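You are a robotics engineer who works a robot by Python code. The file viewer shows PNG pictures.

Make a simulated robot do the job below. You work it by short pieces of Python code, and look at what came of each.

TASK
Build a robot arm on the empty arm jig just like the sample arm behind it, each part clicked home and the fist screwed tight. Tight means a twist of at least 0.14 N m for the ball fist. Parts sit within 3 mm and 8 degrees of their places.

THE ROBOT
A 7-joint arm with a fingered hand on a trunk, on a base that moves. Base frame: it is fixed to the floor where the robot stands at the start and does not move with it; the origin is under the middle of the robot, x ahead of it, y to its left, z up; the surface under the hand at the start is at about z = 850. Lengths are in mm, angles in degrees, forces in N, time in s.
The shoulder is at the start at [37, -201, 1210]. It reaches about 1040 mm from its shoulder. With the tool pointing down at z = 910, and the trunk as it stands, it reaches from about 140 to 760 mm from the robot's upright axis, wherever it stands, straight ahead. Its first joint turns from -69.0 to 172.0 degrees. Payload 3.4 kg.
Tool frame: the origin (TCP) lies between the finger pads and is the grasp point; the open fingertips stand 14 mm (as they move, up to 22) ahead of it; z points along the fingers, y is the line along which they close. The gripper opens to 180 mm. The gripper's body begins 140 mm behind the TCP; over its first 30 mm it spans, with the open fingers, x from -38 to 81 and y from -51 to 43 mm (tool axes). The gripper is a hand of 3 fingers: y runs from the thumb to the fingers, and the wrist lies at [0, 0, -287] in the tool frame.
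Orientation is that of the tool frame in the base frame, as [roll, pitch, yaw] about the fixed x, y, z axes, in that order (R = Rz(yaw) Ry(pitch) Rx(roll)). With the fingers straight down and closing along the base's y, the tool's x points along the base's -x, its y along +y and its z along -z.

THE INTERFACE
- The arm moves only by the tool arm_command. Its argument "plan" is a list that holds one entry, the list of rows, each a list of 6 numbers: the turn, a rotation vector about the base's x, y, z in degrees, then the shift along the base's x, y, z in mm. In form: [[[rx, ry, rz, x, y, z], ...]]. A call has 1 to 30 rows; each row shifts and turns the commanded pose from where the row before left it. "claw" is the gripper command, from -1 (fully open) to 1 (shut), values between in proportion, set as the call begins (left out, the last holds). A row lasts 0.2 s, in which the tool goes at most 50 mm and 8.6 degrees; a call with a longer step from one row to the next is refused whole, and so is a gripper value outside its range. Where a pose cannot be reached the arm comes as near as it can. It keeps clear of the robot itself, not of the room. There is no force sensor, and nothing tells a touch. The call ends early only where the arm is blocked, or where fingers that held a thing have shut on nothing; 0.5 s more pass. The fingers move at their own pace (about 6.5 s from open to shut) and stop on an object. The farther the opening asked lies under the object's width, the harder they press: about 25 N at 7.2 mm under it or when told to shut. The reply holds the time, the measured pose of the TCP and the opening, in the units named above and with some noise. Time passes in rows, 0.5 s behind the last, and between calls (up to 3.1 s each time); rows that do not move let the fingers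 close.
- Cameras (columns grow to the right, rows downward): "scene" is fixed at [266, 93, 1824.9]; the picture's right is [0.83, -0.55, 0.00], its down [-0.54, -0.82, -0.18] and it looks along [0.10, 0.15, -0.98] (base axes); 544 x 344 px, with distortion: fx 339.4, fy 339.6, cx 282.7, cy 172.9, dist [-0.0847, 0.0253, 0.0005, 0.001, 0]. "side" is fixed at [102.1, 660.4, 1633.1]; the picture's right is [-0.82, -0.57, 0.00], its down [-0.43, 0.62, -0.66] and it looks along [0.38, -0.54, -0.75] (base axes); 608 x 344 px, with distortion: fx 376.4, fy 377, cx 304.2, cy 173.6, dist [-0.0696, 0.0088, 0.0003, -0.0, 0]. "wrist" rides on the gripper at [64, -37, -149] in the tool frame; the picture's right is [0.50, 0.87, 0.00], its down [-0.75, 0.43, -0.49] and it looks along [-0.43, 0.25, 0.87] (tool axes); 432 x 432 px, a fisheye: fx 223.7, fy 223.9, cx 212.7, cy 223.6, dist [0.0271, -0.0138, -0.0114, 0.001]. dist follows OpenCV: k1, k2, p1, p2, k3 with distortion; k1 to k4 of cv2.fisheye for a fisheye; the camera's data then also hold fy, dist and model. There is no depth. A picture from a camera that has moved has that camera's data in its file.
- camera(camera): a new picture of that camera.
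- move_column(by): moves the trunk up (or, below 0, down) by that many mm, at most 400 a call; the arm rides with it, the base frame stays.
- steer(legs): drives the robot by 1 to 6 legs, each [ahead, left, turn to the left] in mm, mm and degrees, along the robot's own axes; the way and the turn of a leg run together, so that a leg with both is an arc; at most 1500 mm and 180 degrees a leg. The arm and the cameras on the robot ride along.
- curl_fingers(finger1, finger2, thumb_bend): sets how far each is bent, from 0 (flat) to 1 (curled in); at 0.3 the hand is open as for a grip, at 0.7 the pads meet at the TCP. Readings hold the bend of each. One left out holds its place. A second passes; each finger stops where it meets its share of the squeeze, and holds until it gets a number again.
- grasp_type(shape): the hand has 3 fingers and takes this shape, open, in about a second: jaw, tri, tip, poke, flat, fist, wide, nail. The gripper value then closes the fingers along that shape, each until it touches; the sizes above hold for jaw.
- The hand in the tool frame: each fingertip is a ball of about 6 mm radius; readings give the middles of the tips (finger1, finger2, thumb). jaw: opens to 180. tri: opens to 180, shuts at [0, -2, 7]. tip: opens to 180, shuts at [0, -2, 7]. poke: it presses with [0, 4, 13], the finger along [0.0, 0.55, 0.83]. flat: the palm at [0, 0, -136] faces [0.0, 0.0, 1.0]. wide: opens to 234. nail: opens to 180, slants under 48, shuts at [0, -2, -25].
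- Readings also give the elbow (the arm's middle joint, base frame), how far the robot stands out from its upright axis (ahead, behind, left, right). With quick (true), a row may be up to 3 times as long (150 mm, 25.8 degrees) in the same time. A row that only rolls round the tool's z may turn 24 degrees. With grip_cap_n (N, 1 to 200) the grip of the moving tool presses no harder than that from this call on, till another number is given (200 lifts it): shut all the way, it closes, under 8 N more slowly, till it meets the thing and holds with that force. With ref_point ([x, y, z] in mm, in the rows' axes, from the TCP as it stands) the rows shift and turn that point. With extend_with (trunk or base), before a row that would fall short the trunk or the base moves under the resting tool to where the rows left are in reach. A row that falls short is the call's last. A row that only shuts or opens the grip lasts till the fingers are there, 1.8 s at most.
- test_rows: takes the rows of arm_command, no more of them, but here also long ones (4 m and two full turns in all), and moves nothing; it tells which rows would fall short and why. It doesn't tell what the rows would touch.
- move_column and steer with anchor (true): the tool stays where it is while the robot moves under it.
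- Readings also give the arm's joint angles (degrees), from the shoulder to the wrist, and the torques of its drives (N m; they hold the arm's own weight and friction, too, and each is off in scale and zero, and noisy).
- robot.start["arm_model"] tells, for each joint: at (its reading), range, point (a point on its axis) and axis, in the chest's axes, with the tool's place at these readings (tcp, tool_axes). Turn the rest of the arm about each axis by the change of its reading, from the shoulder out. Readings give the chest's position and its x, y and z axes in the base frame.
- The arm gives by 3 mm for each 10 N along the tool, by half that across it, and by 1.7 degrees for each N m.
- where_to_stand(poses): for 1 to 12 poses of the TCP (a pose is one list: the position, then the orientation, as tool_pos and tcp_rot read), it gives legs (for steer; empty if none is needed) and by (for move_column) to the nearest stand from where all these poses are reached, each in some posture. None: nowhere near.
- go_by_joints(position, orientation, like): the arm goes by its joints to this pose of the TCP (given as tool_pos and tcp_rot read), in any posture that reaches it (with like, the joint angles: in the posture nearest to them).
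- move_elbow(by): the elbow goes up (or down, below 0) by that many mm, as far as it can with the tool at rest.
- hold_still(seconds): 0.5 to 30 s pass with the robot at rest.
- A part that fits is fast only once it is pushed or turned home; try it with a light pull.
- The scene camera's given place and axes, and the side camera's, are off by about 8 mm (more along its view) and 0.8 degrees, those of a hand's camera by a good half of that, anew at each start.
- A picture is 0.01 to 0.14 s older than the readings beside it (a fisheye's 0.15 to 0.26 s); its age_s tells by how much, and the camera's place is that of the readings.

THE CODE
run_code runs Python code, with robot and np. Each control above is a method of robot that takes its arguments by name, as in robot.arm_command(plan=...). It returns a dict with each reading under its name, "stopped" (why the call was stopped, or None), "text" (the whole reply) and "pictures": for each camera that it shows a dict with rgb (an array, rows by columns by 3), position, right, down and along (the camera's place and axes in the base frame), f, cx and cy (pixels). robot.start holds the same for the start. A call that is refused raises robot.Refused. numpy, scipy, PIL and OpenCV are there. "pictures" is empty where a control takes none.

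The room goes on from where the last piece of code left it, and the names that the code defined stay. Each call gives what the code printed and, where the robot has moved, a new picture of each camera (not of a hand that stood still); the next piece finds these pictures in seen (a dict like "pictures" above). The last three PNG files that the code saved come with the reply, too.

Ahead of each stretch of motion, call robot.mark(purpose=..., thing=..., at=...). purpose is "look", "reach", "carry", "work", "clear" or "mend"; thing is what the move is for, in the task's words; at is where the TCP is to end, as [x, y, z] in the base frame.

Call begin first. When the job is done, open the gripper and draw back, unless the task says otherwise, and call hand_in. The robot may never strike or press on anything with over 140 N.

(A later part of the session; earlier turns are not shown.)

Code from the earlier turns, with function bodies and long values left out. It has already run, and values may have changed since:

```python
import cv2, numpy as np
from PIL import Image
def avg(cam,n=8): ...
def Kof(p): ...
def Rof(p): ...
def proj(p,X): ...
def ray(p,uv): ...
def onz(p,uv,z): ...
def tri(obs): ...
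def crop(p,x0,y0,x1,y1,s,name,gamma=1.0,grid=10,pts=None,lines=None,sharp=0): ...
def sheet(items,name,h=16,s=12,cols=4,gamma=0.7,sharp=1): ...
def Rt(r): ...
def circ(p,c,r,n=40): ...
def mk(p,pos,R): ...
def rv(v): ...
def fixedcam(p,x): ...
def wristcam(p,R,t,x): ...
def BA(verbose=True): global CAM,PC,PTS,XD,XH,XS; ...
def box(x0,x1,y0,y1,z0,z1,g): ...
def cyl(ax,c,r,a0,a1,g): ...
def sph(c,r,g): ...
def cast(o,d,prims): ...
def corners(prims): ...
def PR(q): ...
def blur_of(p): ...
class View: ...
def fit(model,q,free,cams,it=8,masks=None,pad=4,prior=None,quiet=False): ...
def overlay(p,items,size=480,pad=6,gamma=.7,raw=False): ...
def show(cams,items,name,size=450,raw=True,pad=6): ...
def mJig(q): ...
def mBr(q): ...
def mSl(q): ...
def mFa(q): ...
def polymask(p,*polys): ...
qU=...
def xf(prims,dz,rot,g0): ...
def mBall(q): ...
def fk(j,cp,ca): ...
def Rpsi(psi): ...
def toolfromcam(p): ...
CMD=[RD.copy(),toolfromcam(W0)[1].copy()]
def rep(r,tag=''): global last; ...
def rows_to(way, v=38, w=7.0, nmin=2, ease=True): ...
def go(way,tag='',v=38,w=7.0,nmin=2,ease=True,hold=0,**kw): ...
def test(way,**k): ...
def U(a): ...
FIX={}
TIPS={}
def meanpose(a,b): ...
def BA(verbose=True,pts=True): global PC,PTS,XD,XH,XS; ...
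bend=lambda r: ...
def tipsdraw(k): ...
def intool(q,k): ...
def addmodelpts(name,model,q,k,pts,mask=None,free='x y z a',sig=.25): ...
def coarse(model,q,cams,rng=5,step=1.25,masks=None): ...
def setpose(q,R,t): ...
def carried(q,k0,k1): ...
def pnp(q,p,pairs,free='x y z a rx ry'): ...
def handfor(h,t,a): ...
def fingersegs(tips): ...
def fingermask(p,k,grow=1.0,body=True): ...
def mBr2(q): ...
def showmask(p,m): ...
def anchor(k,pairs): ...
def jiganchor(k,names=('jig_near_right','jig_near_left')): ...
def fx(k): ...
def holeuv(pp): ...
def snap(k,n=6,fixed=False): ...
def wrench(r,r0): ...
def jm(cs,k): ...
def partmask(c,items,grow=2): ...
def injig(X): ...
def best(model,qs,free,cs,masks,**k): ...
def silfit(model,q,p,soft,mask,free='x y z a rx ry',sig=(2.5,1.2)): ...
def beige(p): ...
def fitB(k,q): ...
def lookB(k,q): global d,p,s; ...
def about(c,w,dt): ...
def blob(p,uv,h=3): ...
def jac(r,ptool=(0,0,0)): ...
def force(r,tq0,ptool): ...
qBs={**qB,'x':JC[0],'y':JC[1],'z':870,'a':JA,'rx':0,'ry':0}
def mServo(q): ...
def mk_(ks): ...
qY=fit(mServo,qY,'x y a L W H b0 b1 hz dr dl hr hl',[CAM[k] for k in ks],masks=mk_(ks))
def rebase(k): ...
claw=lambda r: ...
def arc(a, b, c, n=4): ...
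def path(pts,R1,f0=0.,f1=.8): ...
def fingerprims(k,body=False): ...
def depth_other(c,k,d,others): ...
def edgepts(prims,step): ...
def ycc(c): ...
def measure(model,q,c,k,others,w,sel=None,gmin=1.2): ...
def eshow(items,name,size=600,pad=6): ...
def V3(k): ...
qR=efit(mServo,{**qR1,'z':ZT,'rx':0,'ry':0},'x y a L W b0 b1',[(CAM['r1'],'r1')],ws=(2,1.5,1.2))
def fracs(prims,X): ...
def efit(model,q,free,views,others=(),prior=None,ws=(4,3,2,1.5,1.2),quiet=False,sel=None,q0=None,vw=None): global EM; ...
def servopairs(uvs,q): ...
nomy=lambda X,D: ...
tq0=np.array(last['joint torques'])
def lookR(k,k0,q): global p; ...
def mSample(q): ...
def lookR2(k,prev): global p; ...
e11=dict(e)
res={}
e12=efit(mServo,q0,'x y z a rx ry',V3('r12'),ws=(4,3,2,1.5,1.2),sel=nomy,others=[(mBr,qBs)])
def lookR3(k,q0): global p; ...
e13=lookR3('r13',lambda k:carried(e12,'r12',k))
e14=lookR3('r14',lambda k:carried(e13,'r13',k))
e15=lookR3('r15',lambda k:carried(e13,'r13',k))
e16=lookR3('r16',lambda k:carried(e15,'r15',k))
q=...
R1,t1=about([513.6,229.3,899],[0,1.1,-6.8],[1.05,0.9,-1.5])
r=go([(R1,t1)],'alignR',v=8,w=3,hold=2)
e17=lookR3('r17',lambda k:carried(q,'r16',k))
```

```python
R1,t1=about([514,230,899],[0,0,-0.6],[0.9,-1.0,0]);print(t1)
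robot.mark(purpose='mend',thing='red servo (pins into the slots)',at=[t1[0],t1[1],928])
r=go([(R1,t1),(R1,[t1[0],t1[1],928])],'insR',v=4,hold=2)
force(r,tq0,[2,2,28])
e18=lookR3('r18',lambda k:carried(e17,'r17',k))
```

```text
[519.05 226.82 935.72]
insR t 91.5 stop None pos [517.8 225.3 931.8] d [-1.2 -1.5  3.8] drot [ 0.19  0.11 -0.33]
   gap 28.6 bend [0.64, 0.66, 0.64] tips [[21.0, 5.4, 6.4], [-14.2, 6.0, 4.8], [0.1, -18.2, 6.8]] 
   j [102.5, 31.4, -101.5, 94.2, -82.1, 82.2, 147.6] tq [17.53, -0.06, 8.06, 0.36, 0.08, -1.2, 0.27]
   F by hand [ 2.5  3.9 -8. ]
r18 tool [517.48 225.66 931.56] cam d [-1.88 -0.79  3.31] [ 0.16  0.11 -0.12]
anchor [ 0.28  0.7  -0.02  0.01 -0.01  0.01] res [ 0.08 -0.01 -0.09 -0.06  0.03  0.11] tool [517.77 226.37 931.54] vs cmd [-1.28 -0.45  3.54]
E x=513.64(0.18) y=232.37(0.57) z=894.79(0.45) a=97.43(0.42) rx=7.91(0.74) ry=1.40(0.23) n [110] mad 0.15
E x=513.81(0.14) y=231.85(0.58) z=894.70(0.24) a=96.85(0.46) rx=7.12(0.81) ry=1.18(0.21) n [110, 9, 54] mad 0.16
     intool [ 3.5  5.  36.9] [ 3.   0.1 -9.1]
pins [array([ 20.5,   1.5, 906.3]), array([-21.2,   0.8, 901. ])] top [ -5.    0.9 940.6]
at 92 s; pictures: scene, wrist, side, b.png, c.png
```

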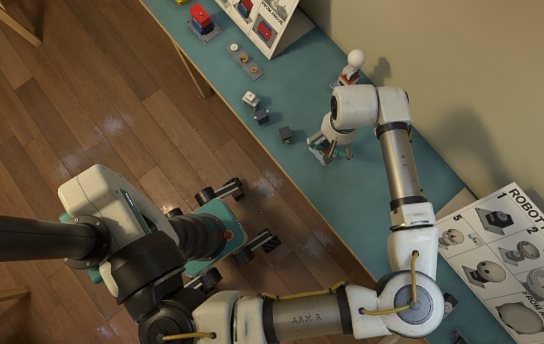

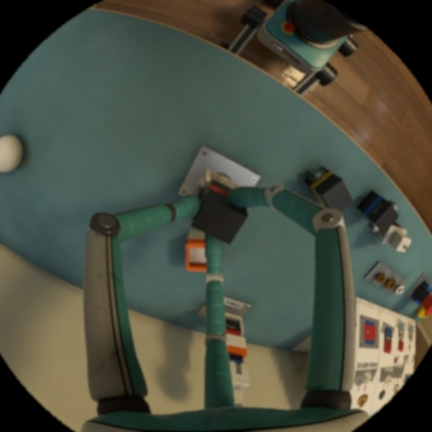

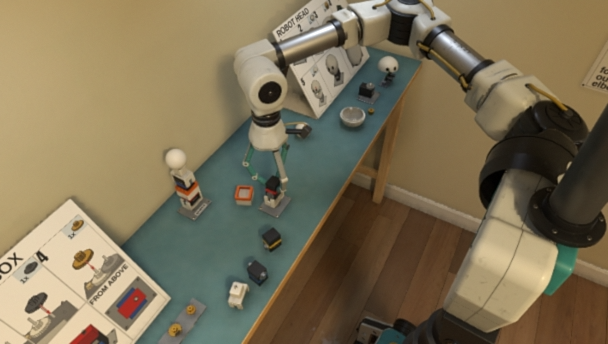

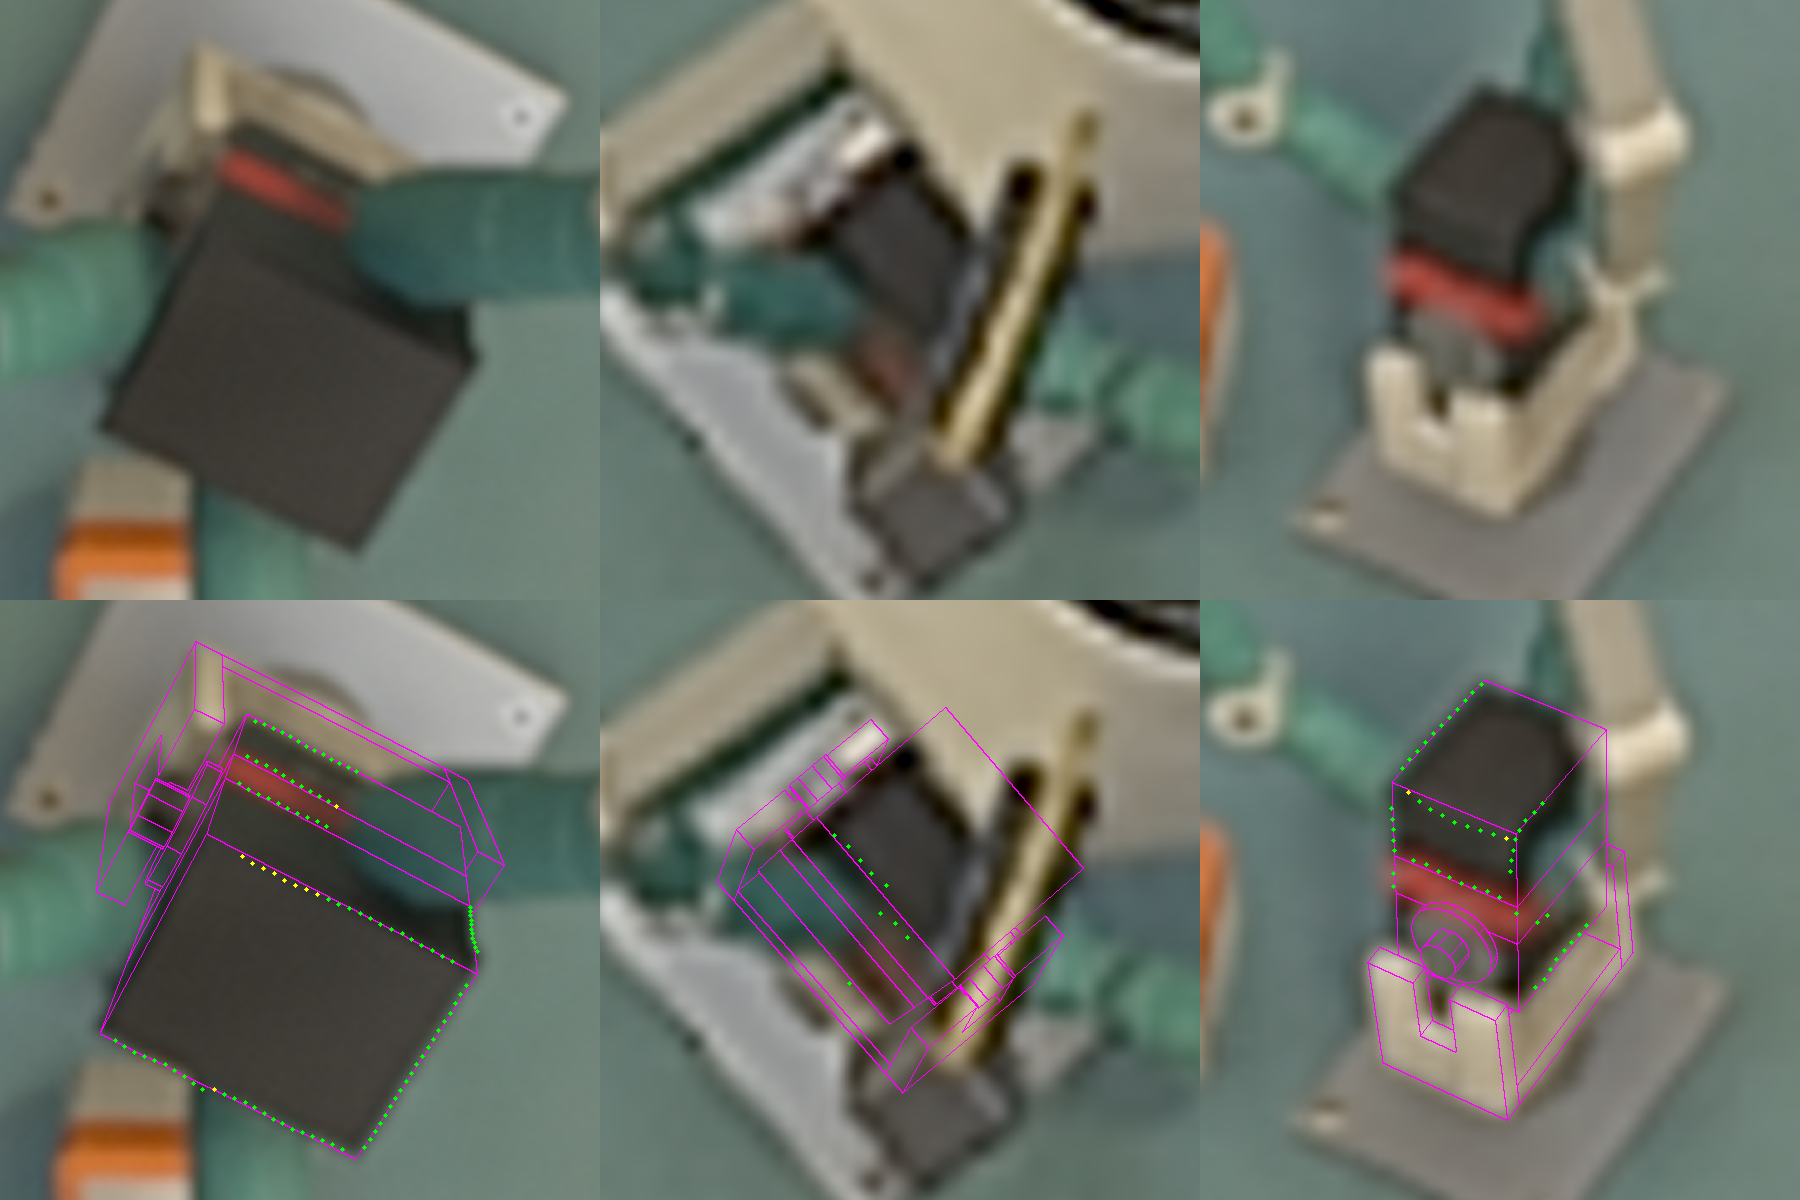

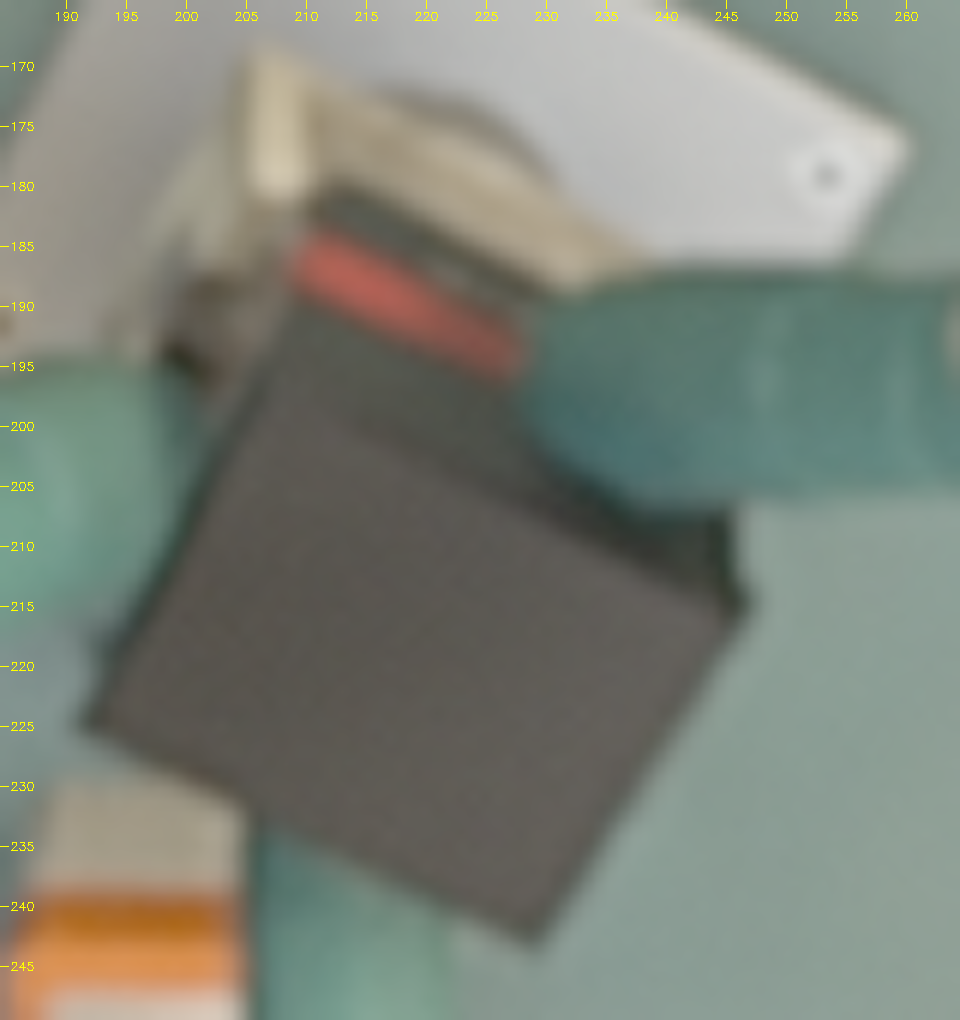

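```python
for nm,q in(('Y',qY),('U',qU),('R',qR)):
    L=[]
    for k,c in CAM.items():
        if k in 'SDW' : continue
        X=np.array([q['x'],q['y'],870.]);d=X-np.array(c['position']);u=proj(c,X)[0]
        az=np.degrees(np.arctan2(-d[1],-d[0]))-q['a']
        L.append((round(np.linalg.norm(d)),k,u.round(0).tolist(),round((az+180)%360-180),round(np.degrees(np.arctan2(-d[2],np.hypot(*d[:2]))))))
    print(nm,sorted(L)[:45:2])
```

```text
Y [(187, 'w19', [321.0, 183.0], -159, 68), (197, 'w17', [325.0, 187.0], -159, 66), (199, 'w21', [325.0, 188.0], -159, 66), (202, 'w14', [319.0, 185.0], -160, 65), (204, 'w15', [321.0, 184.0], -159, 65), (205, 'w12', [326.0, 191.0], -161, 63), (210, 'w10', [327.0, 191.0], -160, 63), (213, 'w8', [329.0, 195.0], -161, 63), (241, 'w22', [303.0, 168.0], -160, 63), (255, 'r5', [330.0, 197.0], -163, 53), (257, 'r6', [327.0, 195.0], -163, 51), (258, 'r7', [327.0, 195.0], -163, 53), (262, 'r4', [326.0, 194.0], -162, 54), (264, 'r14', [324.0, 186.0], -163, 52), (266, 'r12', [322.0, 192.0], -163, 51), (268, 'r15', [322.0, 183.0], -163, 53), (270, 'h1', [321.0, 200.0], -163, 53), (270, 'h3', [321.0, 200.0], -163, 53), (273, 'r3', [319.0, 187.0], -161, 56), (461, 'w3', [267.0, 376.0], -162, 21), (466, 'w5', [264.0, 384.0], -161, 19), (481, 'w4', [261.0, 368.0], -161, 23)]
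U [(220, 'r2', [349.0, 39.0], -7, 52), (234, 'w19', [397.0, 216.0], -72, 48), (246, 'w17', [396.0, 218.0], -73, 47), (249, 'w20', [395.0, 218.0], -73, 47), (251, 'w14', [388.0, 214.0], -74, 47), (254, 'w15', [389.0, 214.0], -73, 47), (257, 'w12', [392.0, 219.0], -74, 45), (261, 'w9', [392.0, 218.0], -74, 45), (292, 'w22', [360.0, 195.0], -75, 47), (314, 'r5', [378.0, 219.0], -77, 40), (318, 'r6', [374.0, 216.0], -77, 39), (318, 'r9', [374.0, 215.0], -77, 38), (321, 'r18', [375.0, 209.0], -77, 41), (324, 'r10', [370.0, 212.0], -77, 40), (327, 'r12', [367.0, 213.0], -77, 39), (327, 'r15', [370.0, 202.0], -77, 41), (328, 'h1', [365.0, 225.0], -77, 41), (328, 'h3', [365.0, 225.0], -77, 41), (329, 'r3', [366.0, 209.0], -76, 44), (542, 'w3', [279.0, 386.0], -79, 17), (548, 'w5', [275.0, 393.0], -79, 16), (561, 'w4', [271.0, 380.0], -79, 19)]
R [(191, 'r2', [218.0, 207.0], 125, 65), (298, 'w19', [295.0, 350.0], 126, 36), (308, 'w17', [298.0, 346.0], 128, 36), (310, 'w21', [299.0, 345.0], 128, 36), (313, 'w14', [294.0, 339.0], 128, 36), (315, 'w15', [295.0, 338.0], 129, 36), (320, 'w11', [303.0, 345.0], 130, 34), (322, 'w9', [300.0, 339.0], 130, 35), (348, 'w22', [278.0, 301.0], 132, 38), (373, 'r5', [295.0, 315.0], 136, 33), (376, 'r4', [293.0, 312.0], 137, 34), (377, 'r8', [292.0, 309.0], 137, 32), (379, 'r18', [299.0, 307.0], 136, 34), (382, 'r10', [291.0, 306.0], 137, 33), (383, 'r13', [290.0, 304.0], 137, 34), (384, 'r15', [296.0, 299.0], 136, 34), (385, 'h0', [280.0, 311.0], 137, 34), (385, 'h2', [280.0, 311.0], 137, 34), (385, 'r16', [280.0, 311.0], 137, 34), (589, 'w3', [199.0, 400.0], 151, 16), (593, 'w5', [194.0, 404.0], 152, 15), (605, 'w4', [193.0, 391.0], 152, 18)]
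at 92 s; pictures: none, as the robot has not moved
```

```python
def rect(c,q,xf,s=12,g=.55,Y=(-20,20),Z=(-6,52)):
    R,t=PR(q);ys=np.arange(Y[0],Y[1],1/s);zs=np.arange(Z[1],Z[0],-1/s);Yg,Zg=np.meshgrid(ys,zs)
    uv=proj(c,np.c_[np.full(Yg.size,xf),Yg.ravel(),Zg.ravel()]@R.T+t).astype(np.float32)
    a=c['rgb'].astype(np.float32);a=np.clip(a+1.5*(a-cv2.GaussianBlur(a,(0,0),1.0)),0,255);a=255*(a/255)**g
    im=np.clip(cv2.remap(a,uv[:,0].reshape(Yg.shape),uv[:,1].reshape(Yg.shape),cv2.INTER_CUBIC),0,255).astype(np.uint8)
    for z in range(0,Z[1],5):
        y=int((Z[1]-z)*s);cv2.line(im,(0,y),(12,y),(255,255,0),1);cv2.putText(im,str(z),(14,y+4),0,.4,(255,255,0),1)
        cv2.circle(im,(int(-Y[0]*s),y),1,(0,255,0),-1)
    return im
ims=[]
for nm,q,k,sg in(('U',qU,'r1',1),('U',qU,'r2',1),('Y',qY,'r6',-1),('Y',qY,'r12',-1)):
    qq=efit(mServo,q,'x y a',[(CAM[k],k)],ws=(4,3,2,1.5,1.2));ims.append(rect(CAM[k],qq,sg*18))
Image.fromarray(np.hstack(ims)).save('a.png')
ims=[rect(fx(k)[1],q,18) for k,q in(('r11',e11),('r15',e15),('r16',e16),('r18',e18))]
Image.fromarray(np.hstack(ims)).save('b.png')
```

```text
E x=420.19(0.08) y=414.57(0.07) a=-2.34(0.34) n [115] mad 0.23
E x=419.63(0.08) y=415.81(0.07) a=-2.32(0.33) n [114] mad 0.19
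E x=444.95(0.07) y=328.79(0.06) a=76.48(0.38) n [119] mad 0.08
E x=445.00(0.08) y=328.96(0.08) a=75.12(0.43) n [114] mad 0.12
at 92 s; pictures: a.png, b.png
```

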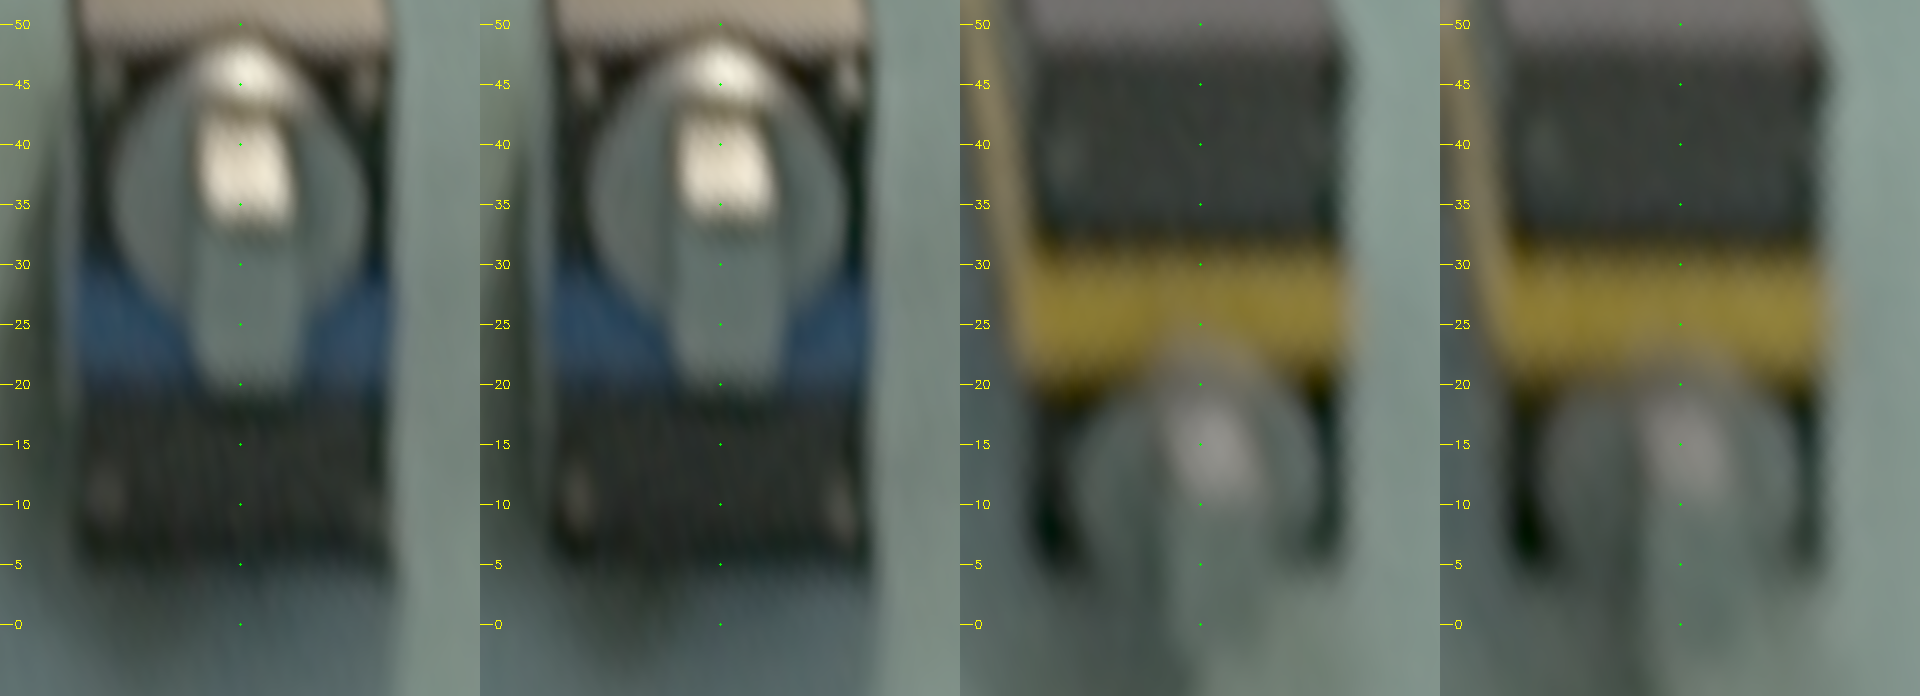

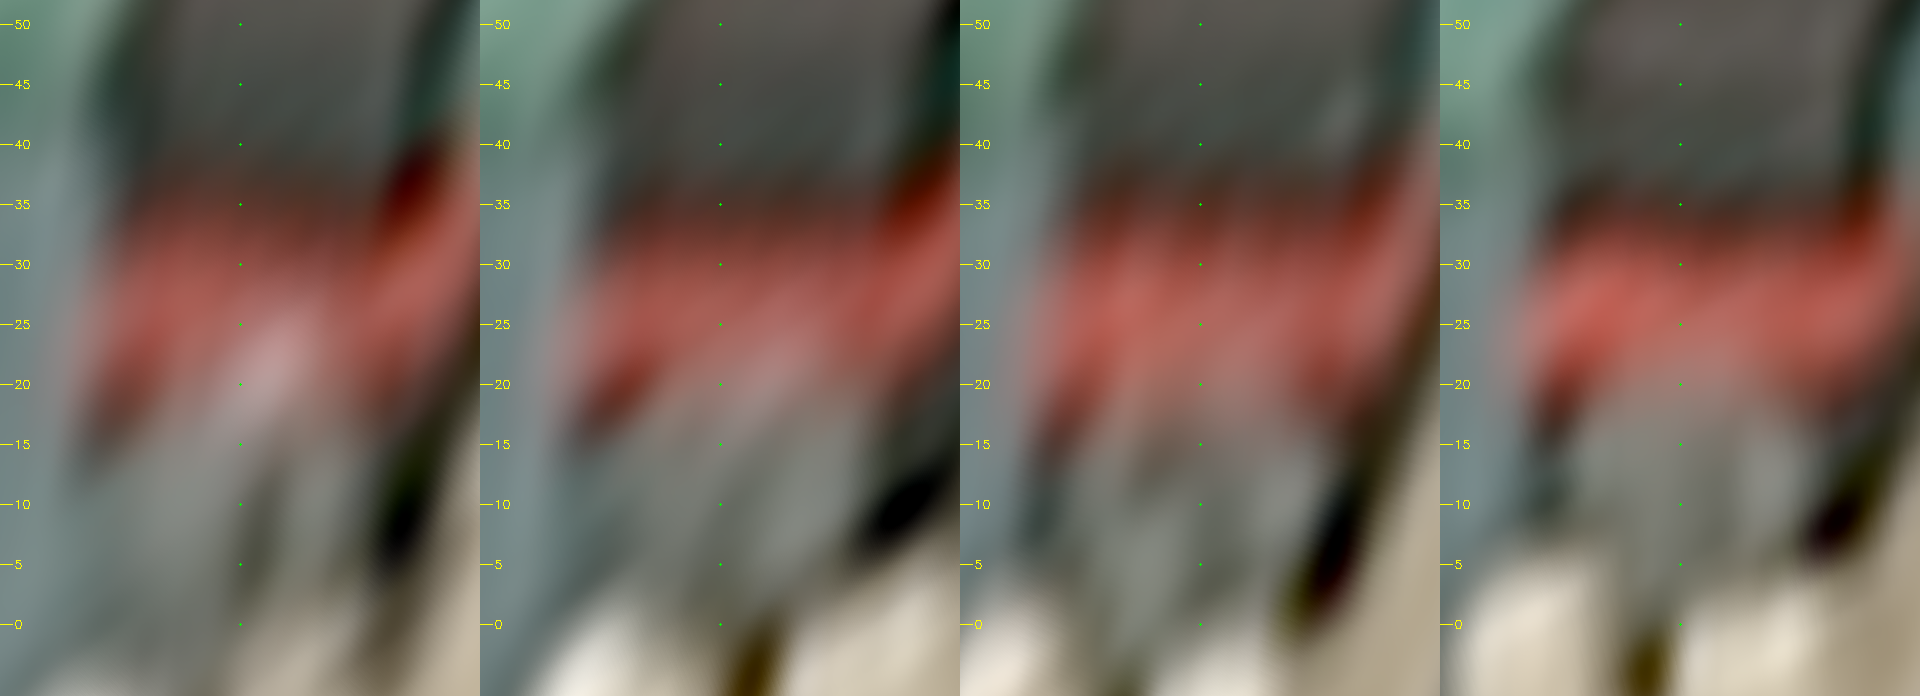

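```python
def mServo(q):
    L,W,H=q['L'],q['W'],q['H'];o=[box(-L/2,L/2,-W/2,W/2,0,q['b0'],0),box(-L/2,L/2,-W/2,W/2,q['b0'],q['b1'],1),box(-L/2,L/2,-W/2,W/2,q['b1'],H,2)]
    hz=11.2 if q['hz']<20 else H-11.2
    for e in(1,-1):
        a,b=sorted([e*L/2,e*(L/2+7.5)]);o+=[cyl(0,(0,hz),10.5,e*L/2,e*(L/2+2),4+e),box(a,b,-3.8,3.8,hz-7,hz+7,8+e)]
    return o
R1,t1=about([517.2,210.3,900],[0,0,-3],[0.8,0,0]);t1[2]=933.5;print(t1)
robot.mark(purpose='mend',thing='red servo (slide the key into its slot)',at=list(t1))
SAVE=(CMD[0].copy(),CMD[1].copy())
r=go([(R1,[t1[0],t1[1],930.5]),(R1,t1)],'slideR',v=2,w=3,hold=2,ease=False)
force(r,tq0,[2,2,28])
e19=lookR3('r19',lambda k:{**e17,'z':894.5})
```

```text
[520.71 226.7  933.5 ]
slideR t 92.8 stop None pos [519.2 227.3 934.2] d [-1.5  0.6  0.7] drot [-0.01  0.4  -0.03]
   gap 29.0 bend [0.64, 0.66, 0.64] tips [[21.0, 5.4, 6.4], [-13.8, 7.2, 5.3], [0.1, -18.2, 6.8]] 
   j [102.7, 31.3, -101.4, 94.0, -81.7, 82.5, 150.3] tq [21.63, 1.17, 10.35, -0.16, -0.02, -0.97, 0.4]
   F by hand [ 3.7  2.2 -0.7]
r19 tool [519.25 227.45 934.16] cam d [-1.41  0.9   0.62] [ 0.05  0.47 -0.1 ]
anchor [-0.88 -0.2  -0.07  0.    0.02 -0.01] res [-0.08 -0.11  0.04  0.08  0.07 -0.02] tool [518.38 227.25 934.09] vs cmd [-2.34  0.55  0.59]
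E x=513.42(0.14) y=231.79(0.27) z=896.98(0.39) a=96.14(0.26) rx=4.38(0.32) ry=2.01(0.16) n [121] mad 0.09
E x=513.70(0.11) y=231.41(0.45) z=896.39(0.20) a=95.50(0.41) rx=3.45(0.66) ry=1.95(0.16) n [113, 10, 53] mad 0.13
     intool [ 4.3  3.6 37.8] [ 3.2  1.6 -8.4]
pins [array([ 20.7,   1. , 906.7]), array([-21.2,   1.3, 904. ])] top [ -2.6   0.1 942.6]
at 93 s; pictures: scene, wrist, side, b.png, c.png
```

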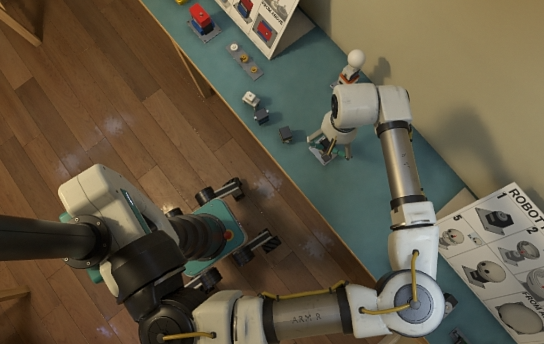

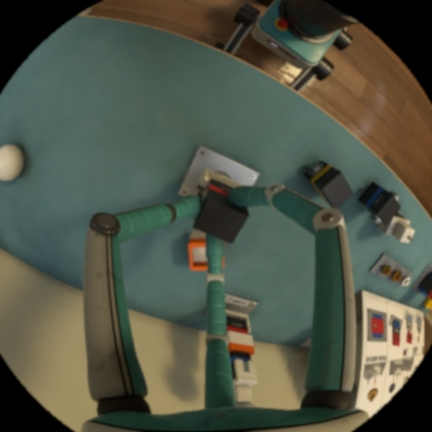

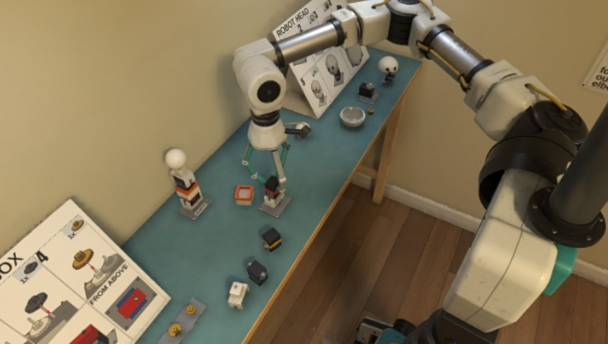

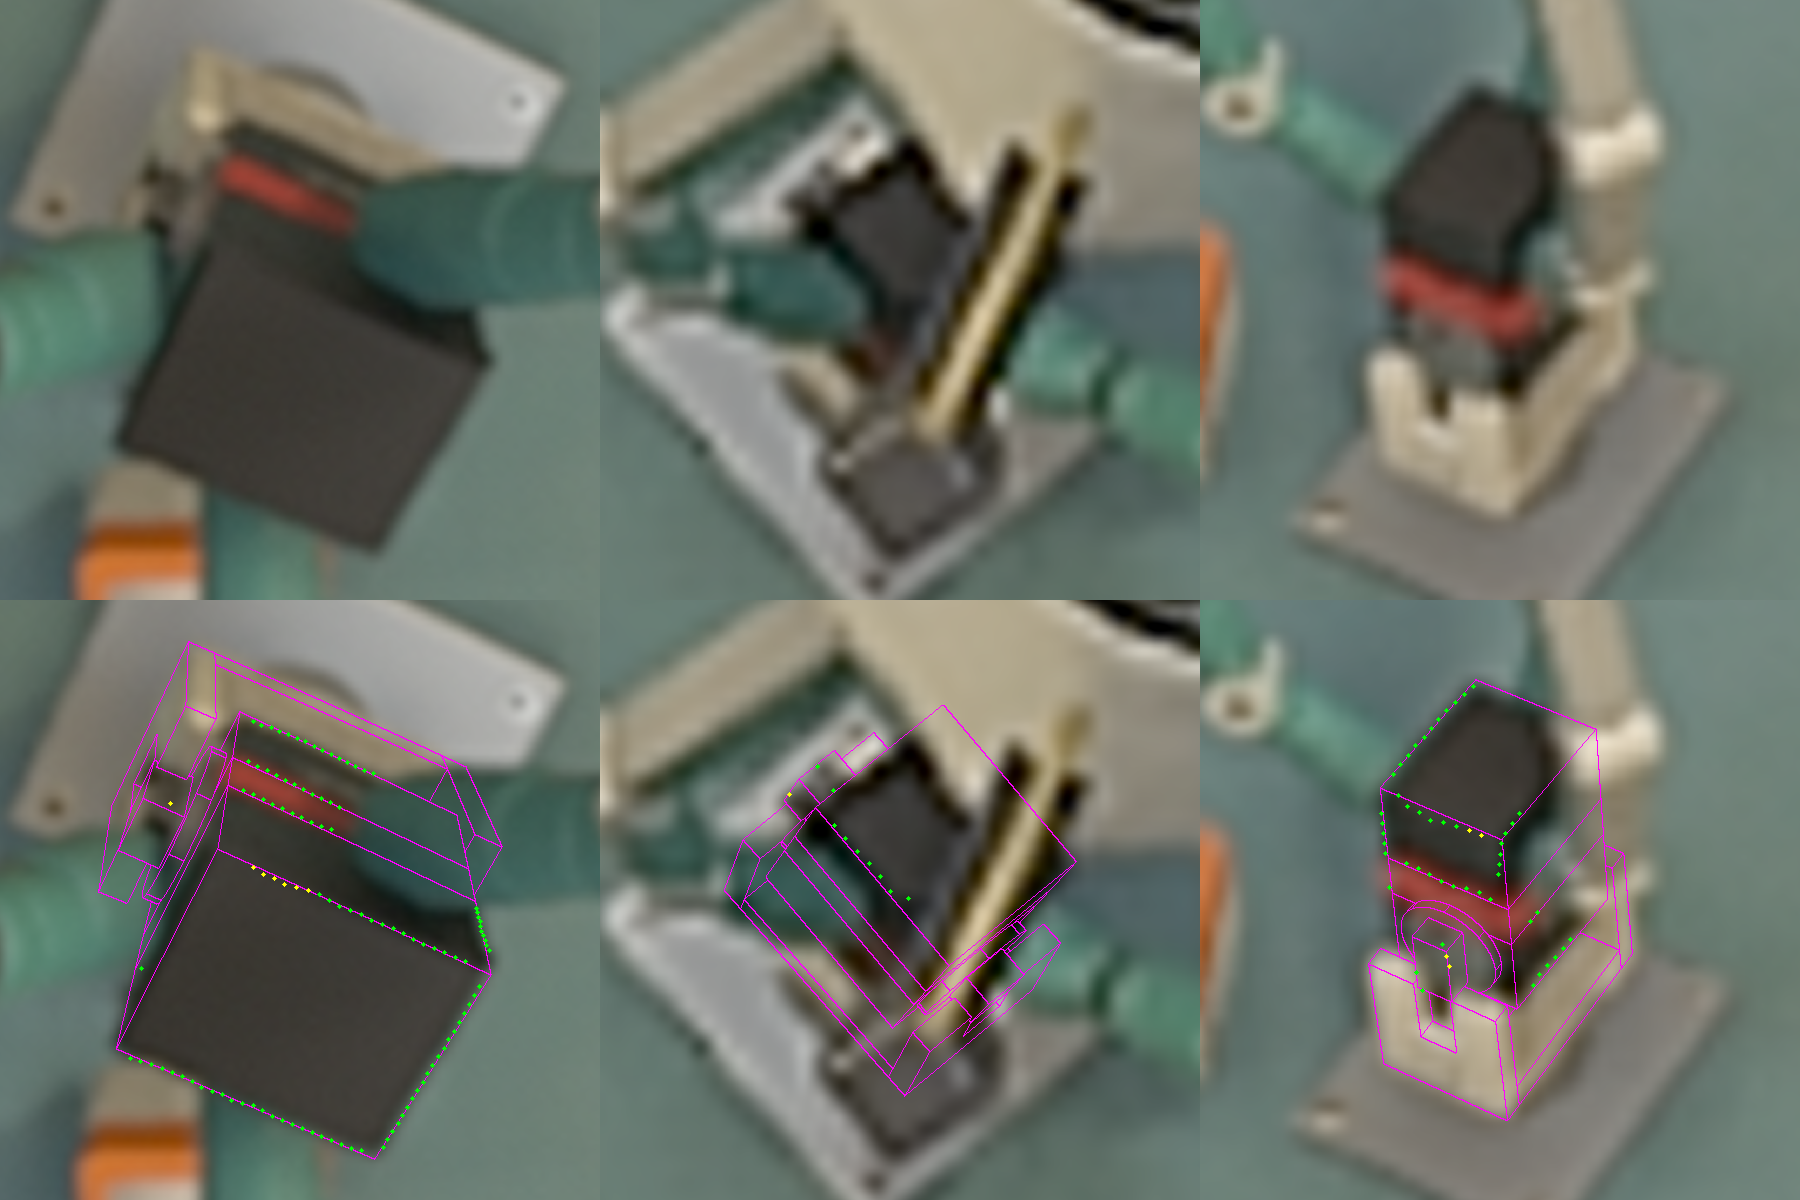

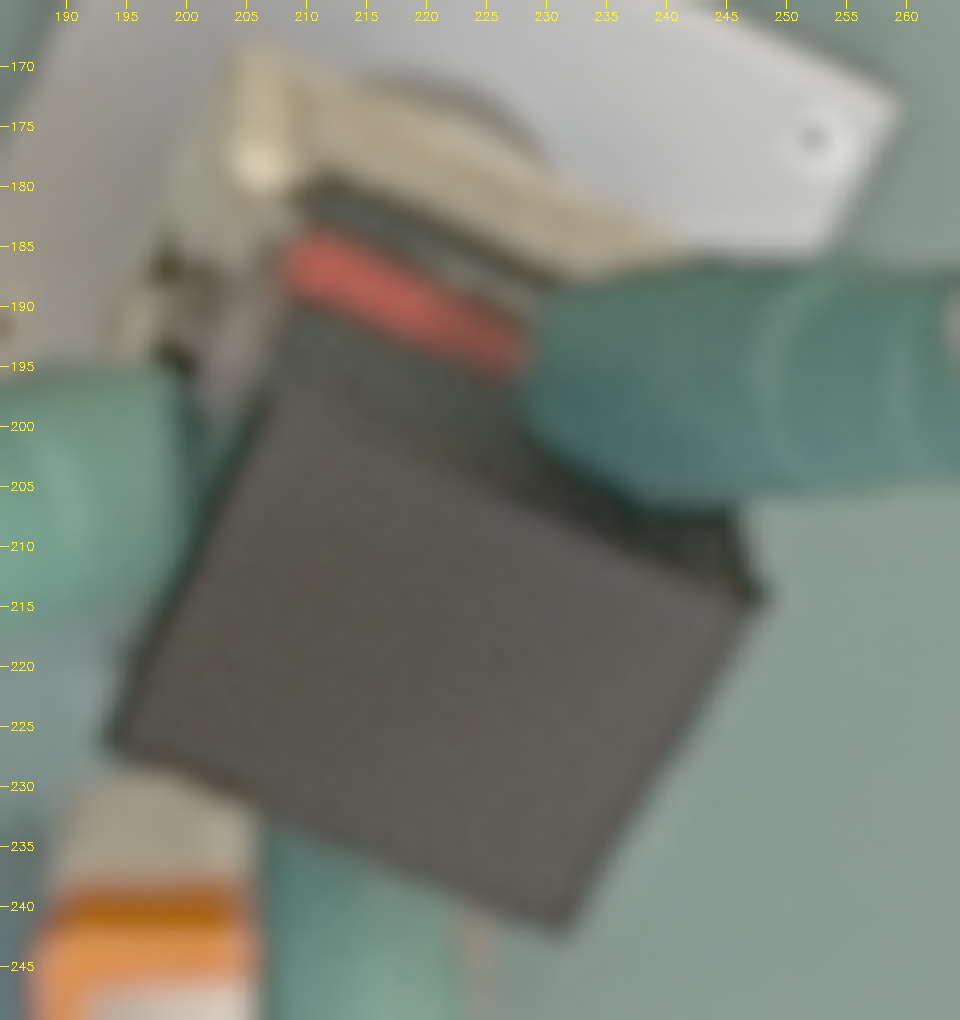

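```python
Ra,ta=CMD[0].copy(),CMD[1].copy()
Rb=rv([0,0,0.5])@SAVE[0]
Rm=rv([0,0,1.3])@Ra
robot.mark(purpose='mend',thing='red servo (keys down the slots)',at=[518.5,226.6,926])
r=go([(Rm,[519.9,226.6,930.5]),(Rb,[518.5,226.6,926])],'insR',v=2.5,w=3,hold=2,ease=False)
force(r,tq0,[2,2,28])
e20=lookR3('r20',lambda k:carried(e17,'r17',k))
```

```text
insR t 94.1 stop None pos [516.7 226.  931. ] d [-1.8 -0.6  5. ] drot [ 0.19  0.12 -0.03]
   gap 29.1 bend [0.64, 0.66, 0.64] tips [[19.6, 6.6, 5.4], [-15.6, 5.4, 4.6], [0.1, -18.2, 6.8]] 
   j [102.3, 31.5, -101.3, 94.4, -82.3, 82.1, 147.1] tq [16.9, -0.68, 7.09, 1.18, -0.19, -1.53, 0.32]
   F by hand [  3.1   4.9 -10.9]
r20 tool [516.77 226.48 930.77] cam d [-1.67  0.35  4.55] [ 0.24  0.13 -0.14]
anchor [ 0.25 -0.33 -0.04 -0.   -0.01 -0.03] res [ 0.05 -0.17 -0.11  0.13  0.03  0.05] tool [517.01 226.15 930.73] vs cmd [-1.49 -0.45  4.73]
E x=513.36(0.15) y=231.23(0.29) z=894.83(0.43) a=96.93(0.25) rx=6.95(0.31) ry=0.96(0.17) n [120] mad 0.11
E x=513.53(0.14) y=231.43(0.71) z=894.40(0.25) a=96.68(0.47) rx=6.87(0.99) ry=1.02(0.20) n [112, 10, 53] mad 0.17
     intool [ 3.   4.8 36.4] [ 2.7  0.1 -9.6]
pins [array([ 20.1,   1.8, 905.9]), array([-21.5,   1.2, 900.8])] top [ -5.2   1.3 940.4]
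at 94 s; pictures: scene, wrist, side, b.png, c.png
```

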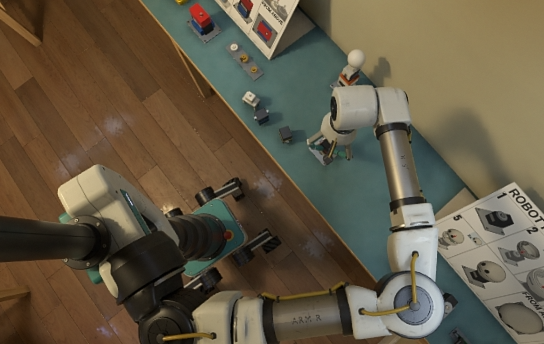

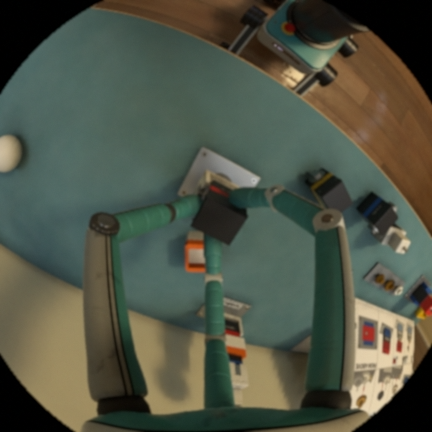

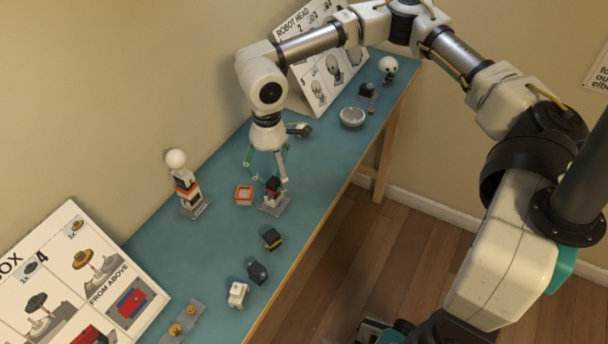

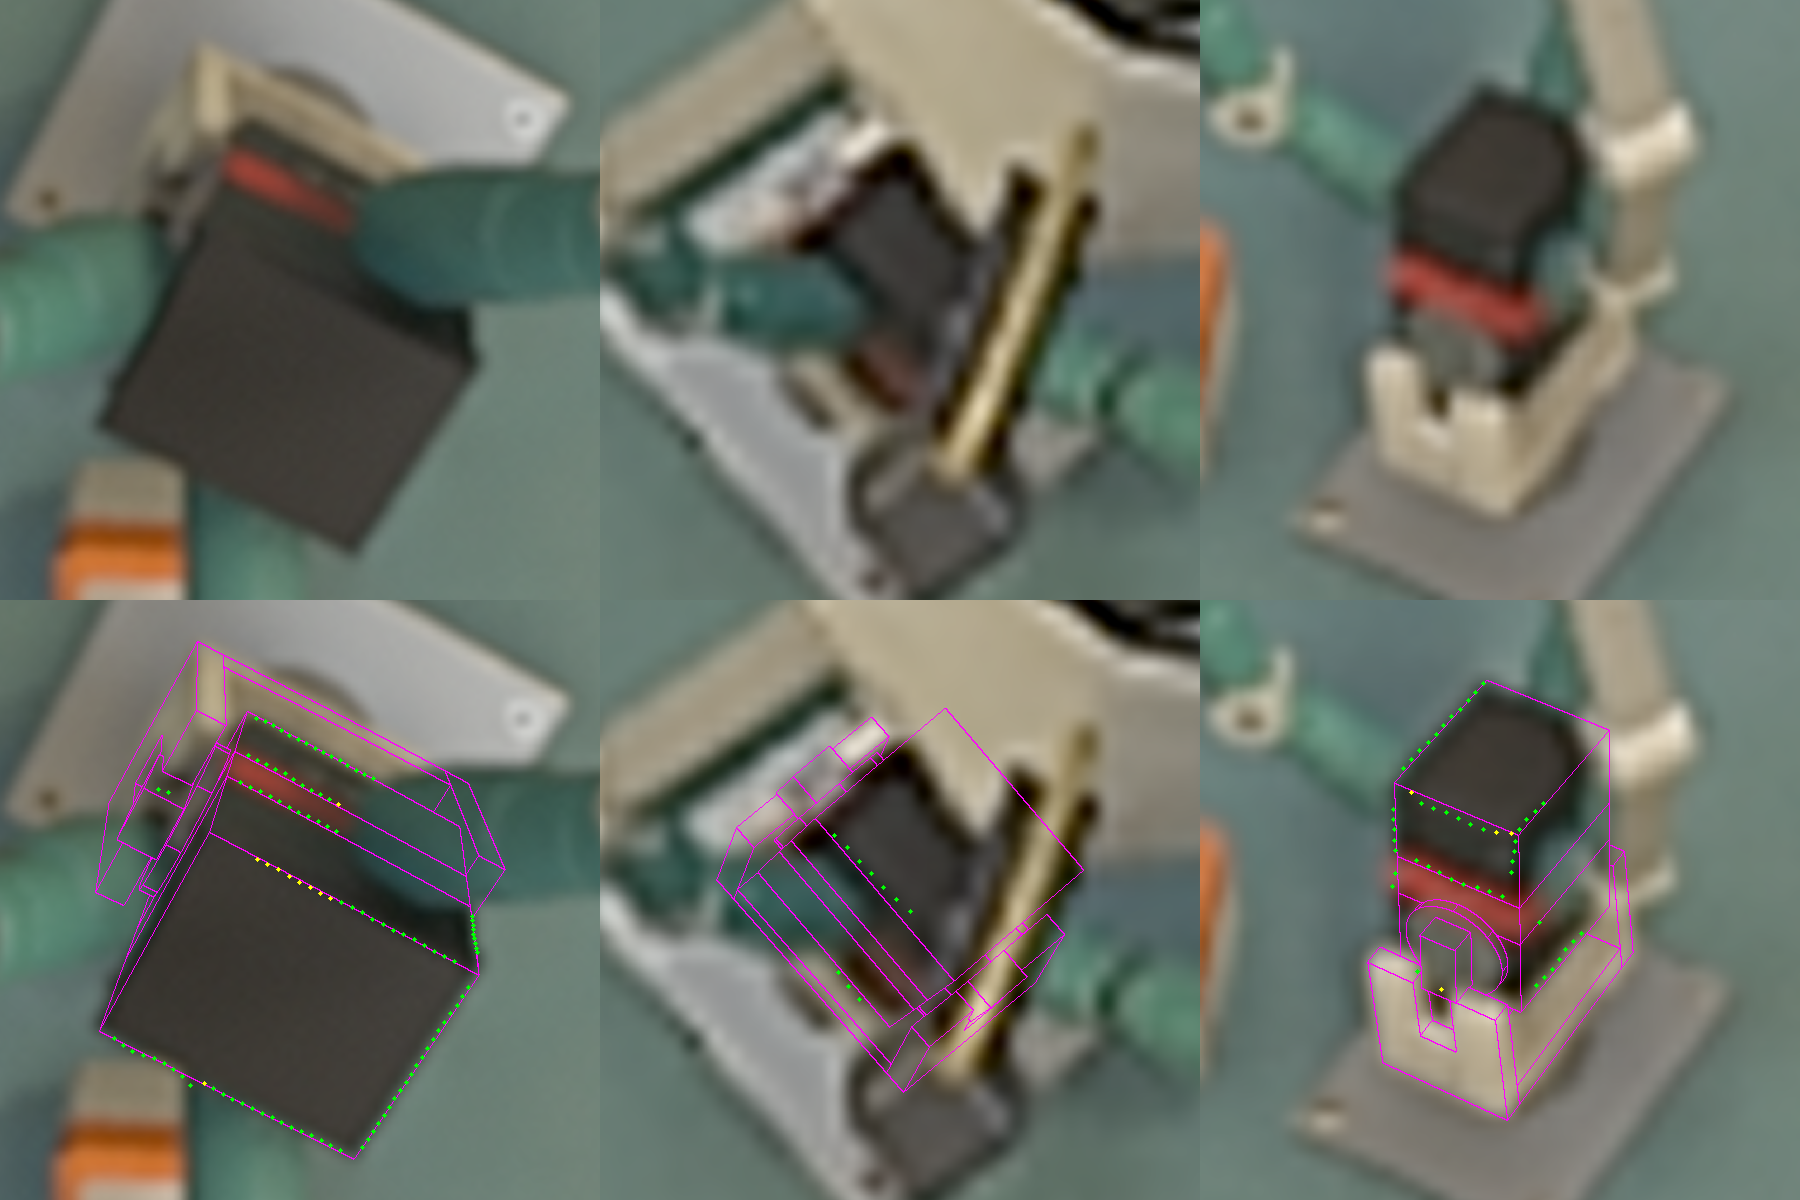

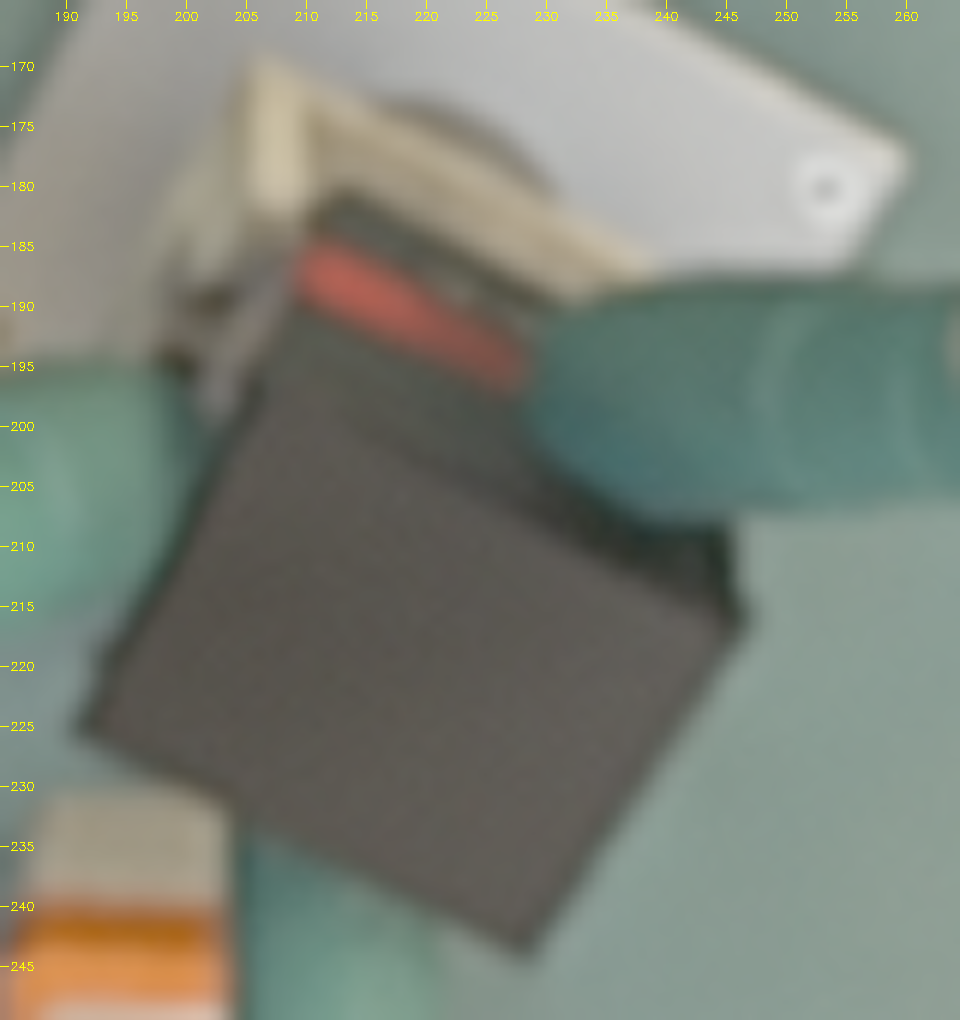

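```python
ES={'r3':res['r3'],'r4':res['r4'],'r8':res['r8'],'r9':res['r9'],'r10':res['r10'],'r11':e11,'r12':e12,'r13':e13,'r14':e14,'r15':e15,'r16':e16,'r17':e17,'r18':e18,'r19':e19,'r20':e20}
for k,ee in ES.items():
    if k not in FIX: print(k,'nofix');continue
    print(k,end=' ');b=efit(mBr,qBs,'x y z a rx',V3(k),ws=(2,1.5,1.2),others=[(mServo,ee)])
ks=['r4','r10','r11','r12','r13','r16','r17','r19','r20','r9']
ks=[k for k in ks if k in FIX]
ims=[crop(FIX[k][1],258,182,288,212,12,None,.7,sharp=1.2,grid=5) for k in ks]
for k,im in zip(ks,ims): cv2.putText(im,k,(280,350),0,.8,(255,255,255),2)
n=(len(ims)+1)//2
if len(ims)%2: ims.append(ims[0]*0)
Image.fromarray(np.vstack([np.hstack(ims[:n]),np.hstack(ims[n:])])).save('a.png')
```

```text
r3 E x=515.13(0.15) y=231.34(0.12) z=870.72(0.30) a=95.58(0.34) rx=0.37(0.33) n [52, 26] mad 0.10
r4 E x=514.94(0.25) y=231.15(0.15) z=870.82(0.43) a=96.57(0.62) rx=-1.33(0.54) n [31, 23] mad 0.11
r8 E x=514.84(0.23) y=231.11(0.12) z=871.06(0.34) a=95.43(0.44) rx=-0.88(0.50) n [56, 19] mad 0.09
r9 E x=514.89(0.27) y=231.18(0.17) z=871.16(0.40) a=95.97(0.56) rx=-0.73(0.55) n [35, 19] mad 0.13
r10 E x=514.39(0.24) y=231.14(0.12) z=870.74(0.33) a=96.14(0.43) rx=-0.64(0.44) n [59, 21] mad 0.10
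r11 E x=514.97(0.25) y=231.11(0.14) z=870.69(0.30) a=95.42(0.55) rx=-0.70(0.43) n [42, 29] mad 0.06
r12 E x=514.60(0.23) y=231.13(0.12) z=871.20(0.32) a=96.44(0.44) rx=-1.92(0.44) n [52, 2, 23] mad 0.09
r13 E x=514.96(0.20) y=231.26(0.14) z=870.31(0.34) a=95.31(0.41) rx=-0.23(0.53) n [58, 24] mad 0.07
r14 E x=514.88(0.24) y=231.42(0.25) z=870.81(0.42) a=95.41(0.52) rx=-0.09(0.59) n [47, 23] mad 0.08
r15 E x=515.09(0.19) y=231.21(0.15) z=870.11(0.34) a=95.04(0.47) rx=0.10(0.69) n [64, 25] mad 0.07
r16 E x=515.15(0.25) y=231.17(0.18) z=870.49(0.39) a=95.13(0.59) rx=-0.42(0.72) n [36, 25] mad 0.08
r17 E x=514.98(0.22) y=231.17(0.15) z=870.29(0.35) a=94.93(0.48) rx=-0.08(0.55) n [40, 22] mad 0.06
r18 E x=514.94(0.22) y=230.84(0.13) z=870.58(0.40) a=96.54(0.44) rx=-2.57(0.47) n [45, 21] mad 0.11
r19 E x=514.70(0.25) y=231.21(0.17) z=871.16(0.45) a=96.33(0.62) rx=-1.84(0.67) n [30, 22] mad 0.12
r20 E x=515.10(0.25) y=230.85(0.13) z=871.06(0.37) a=96.23(0.45) rx=-2.79(0.43) n [41, 22] mad 0.09
at 94 s; pictures: a.png
```

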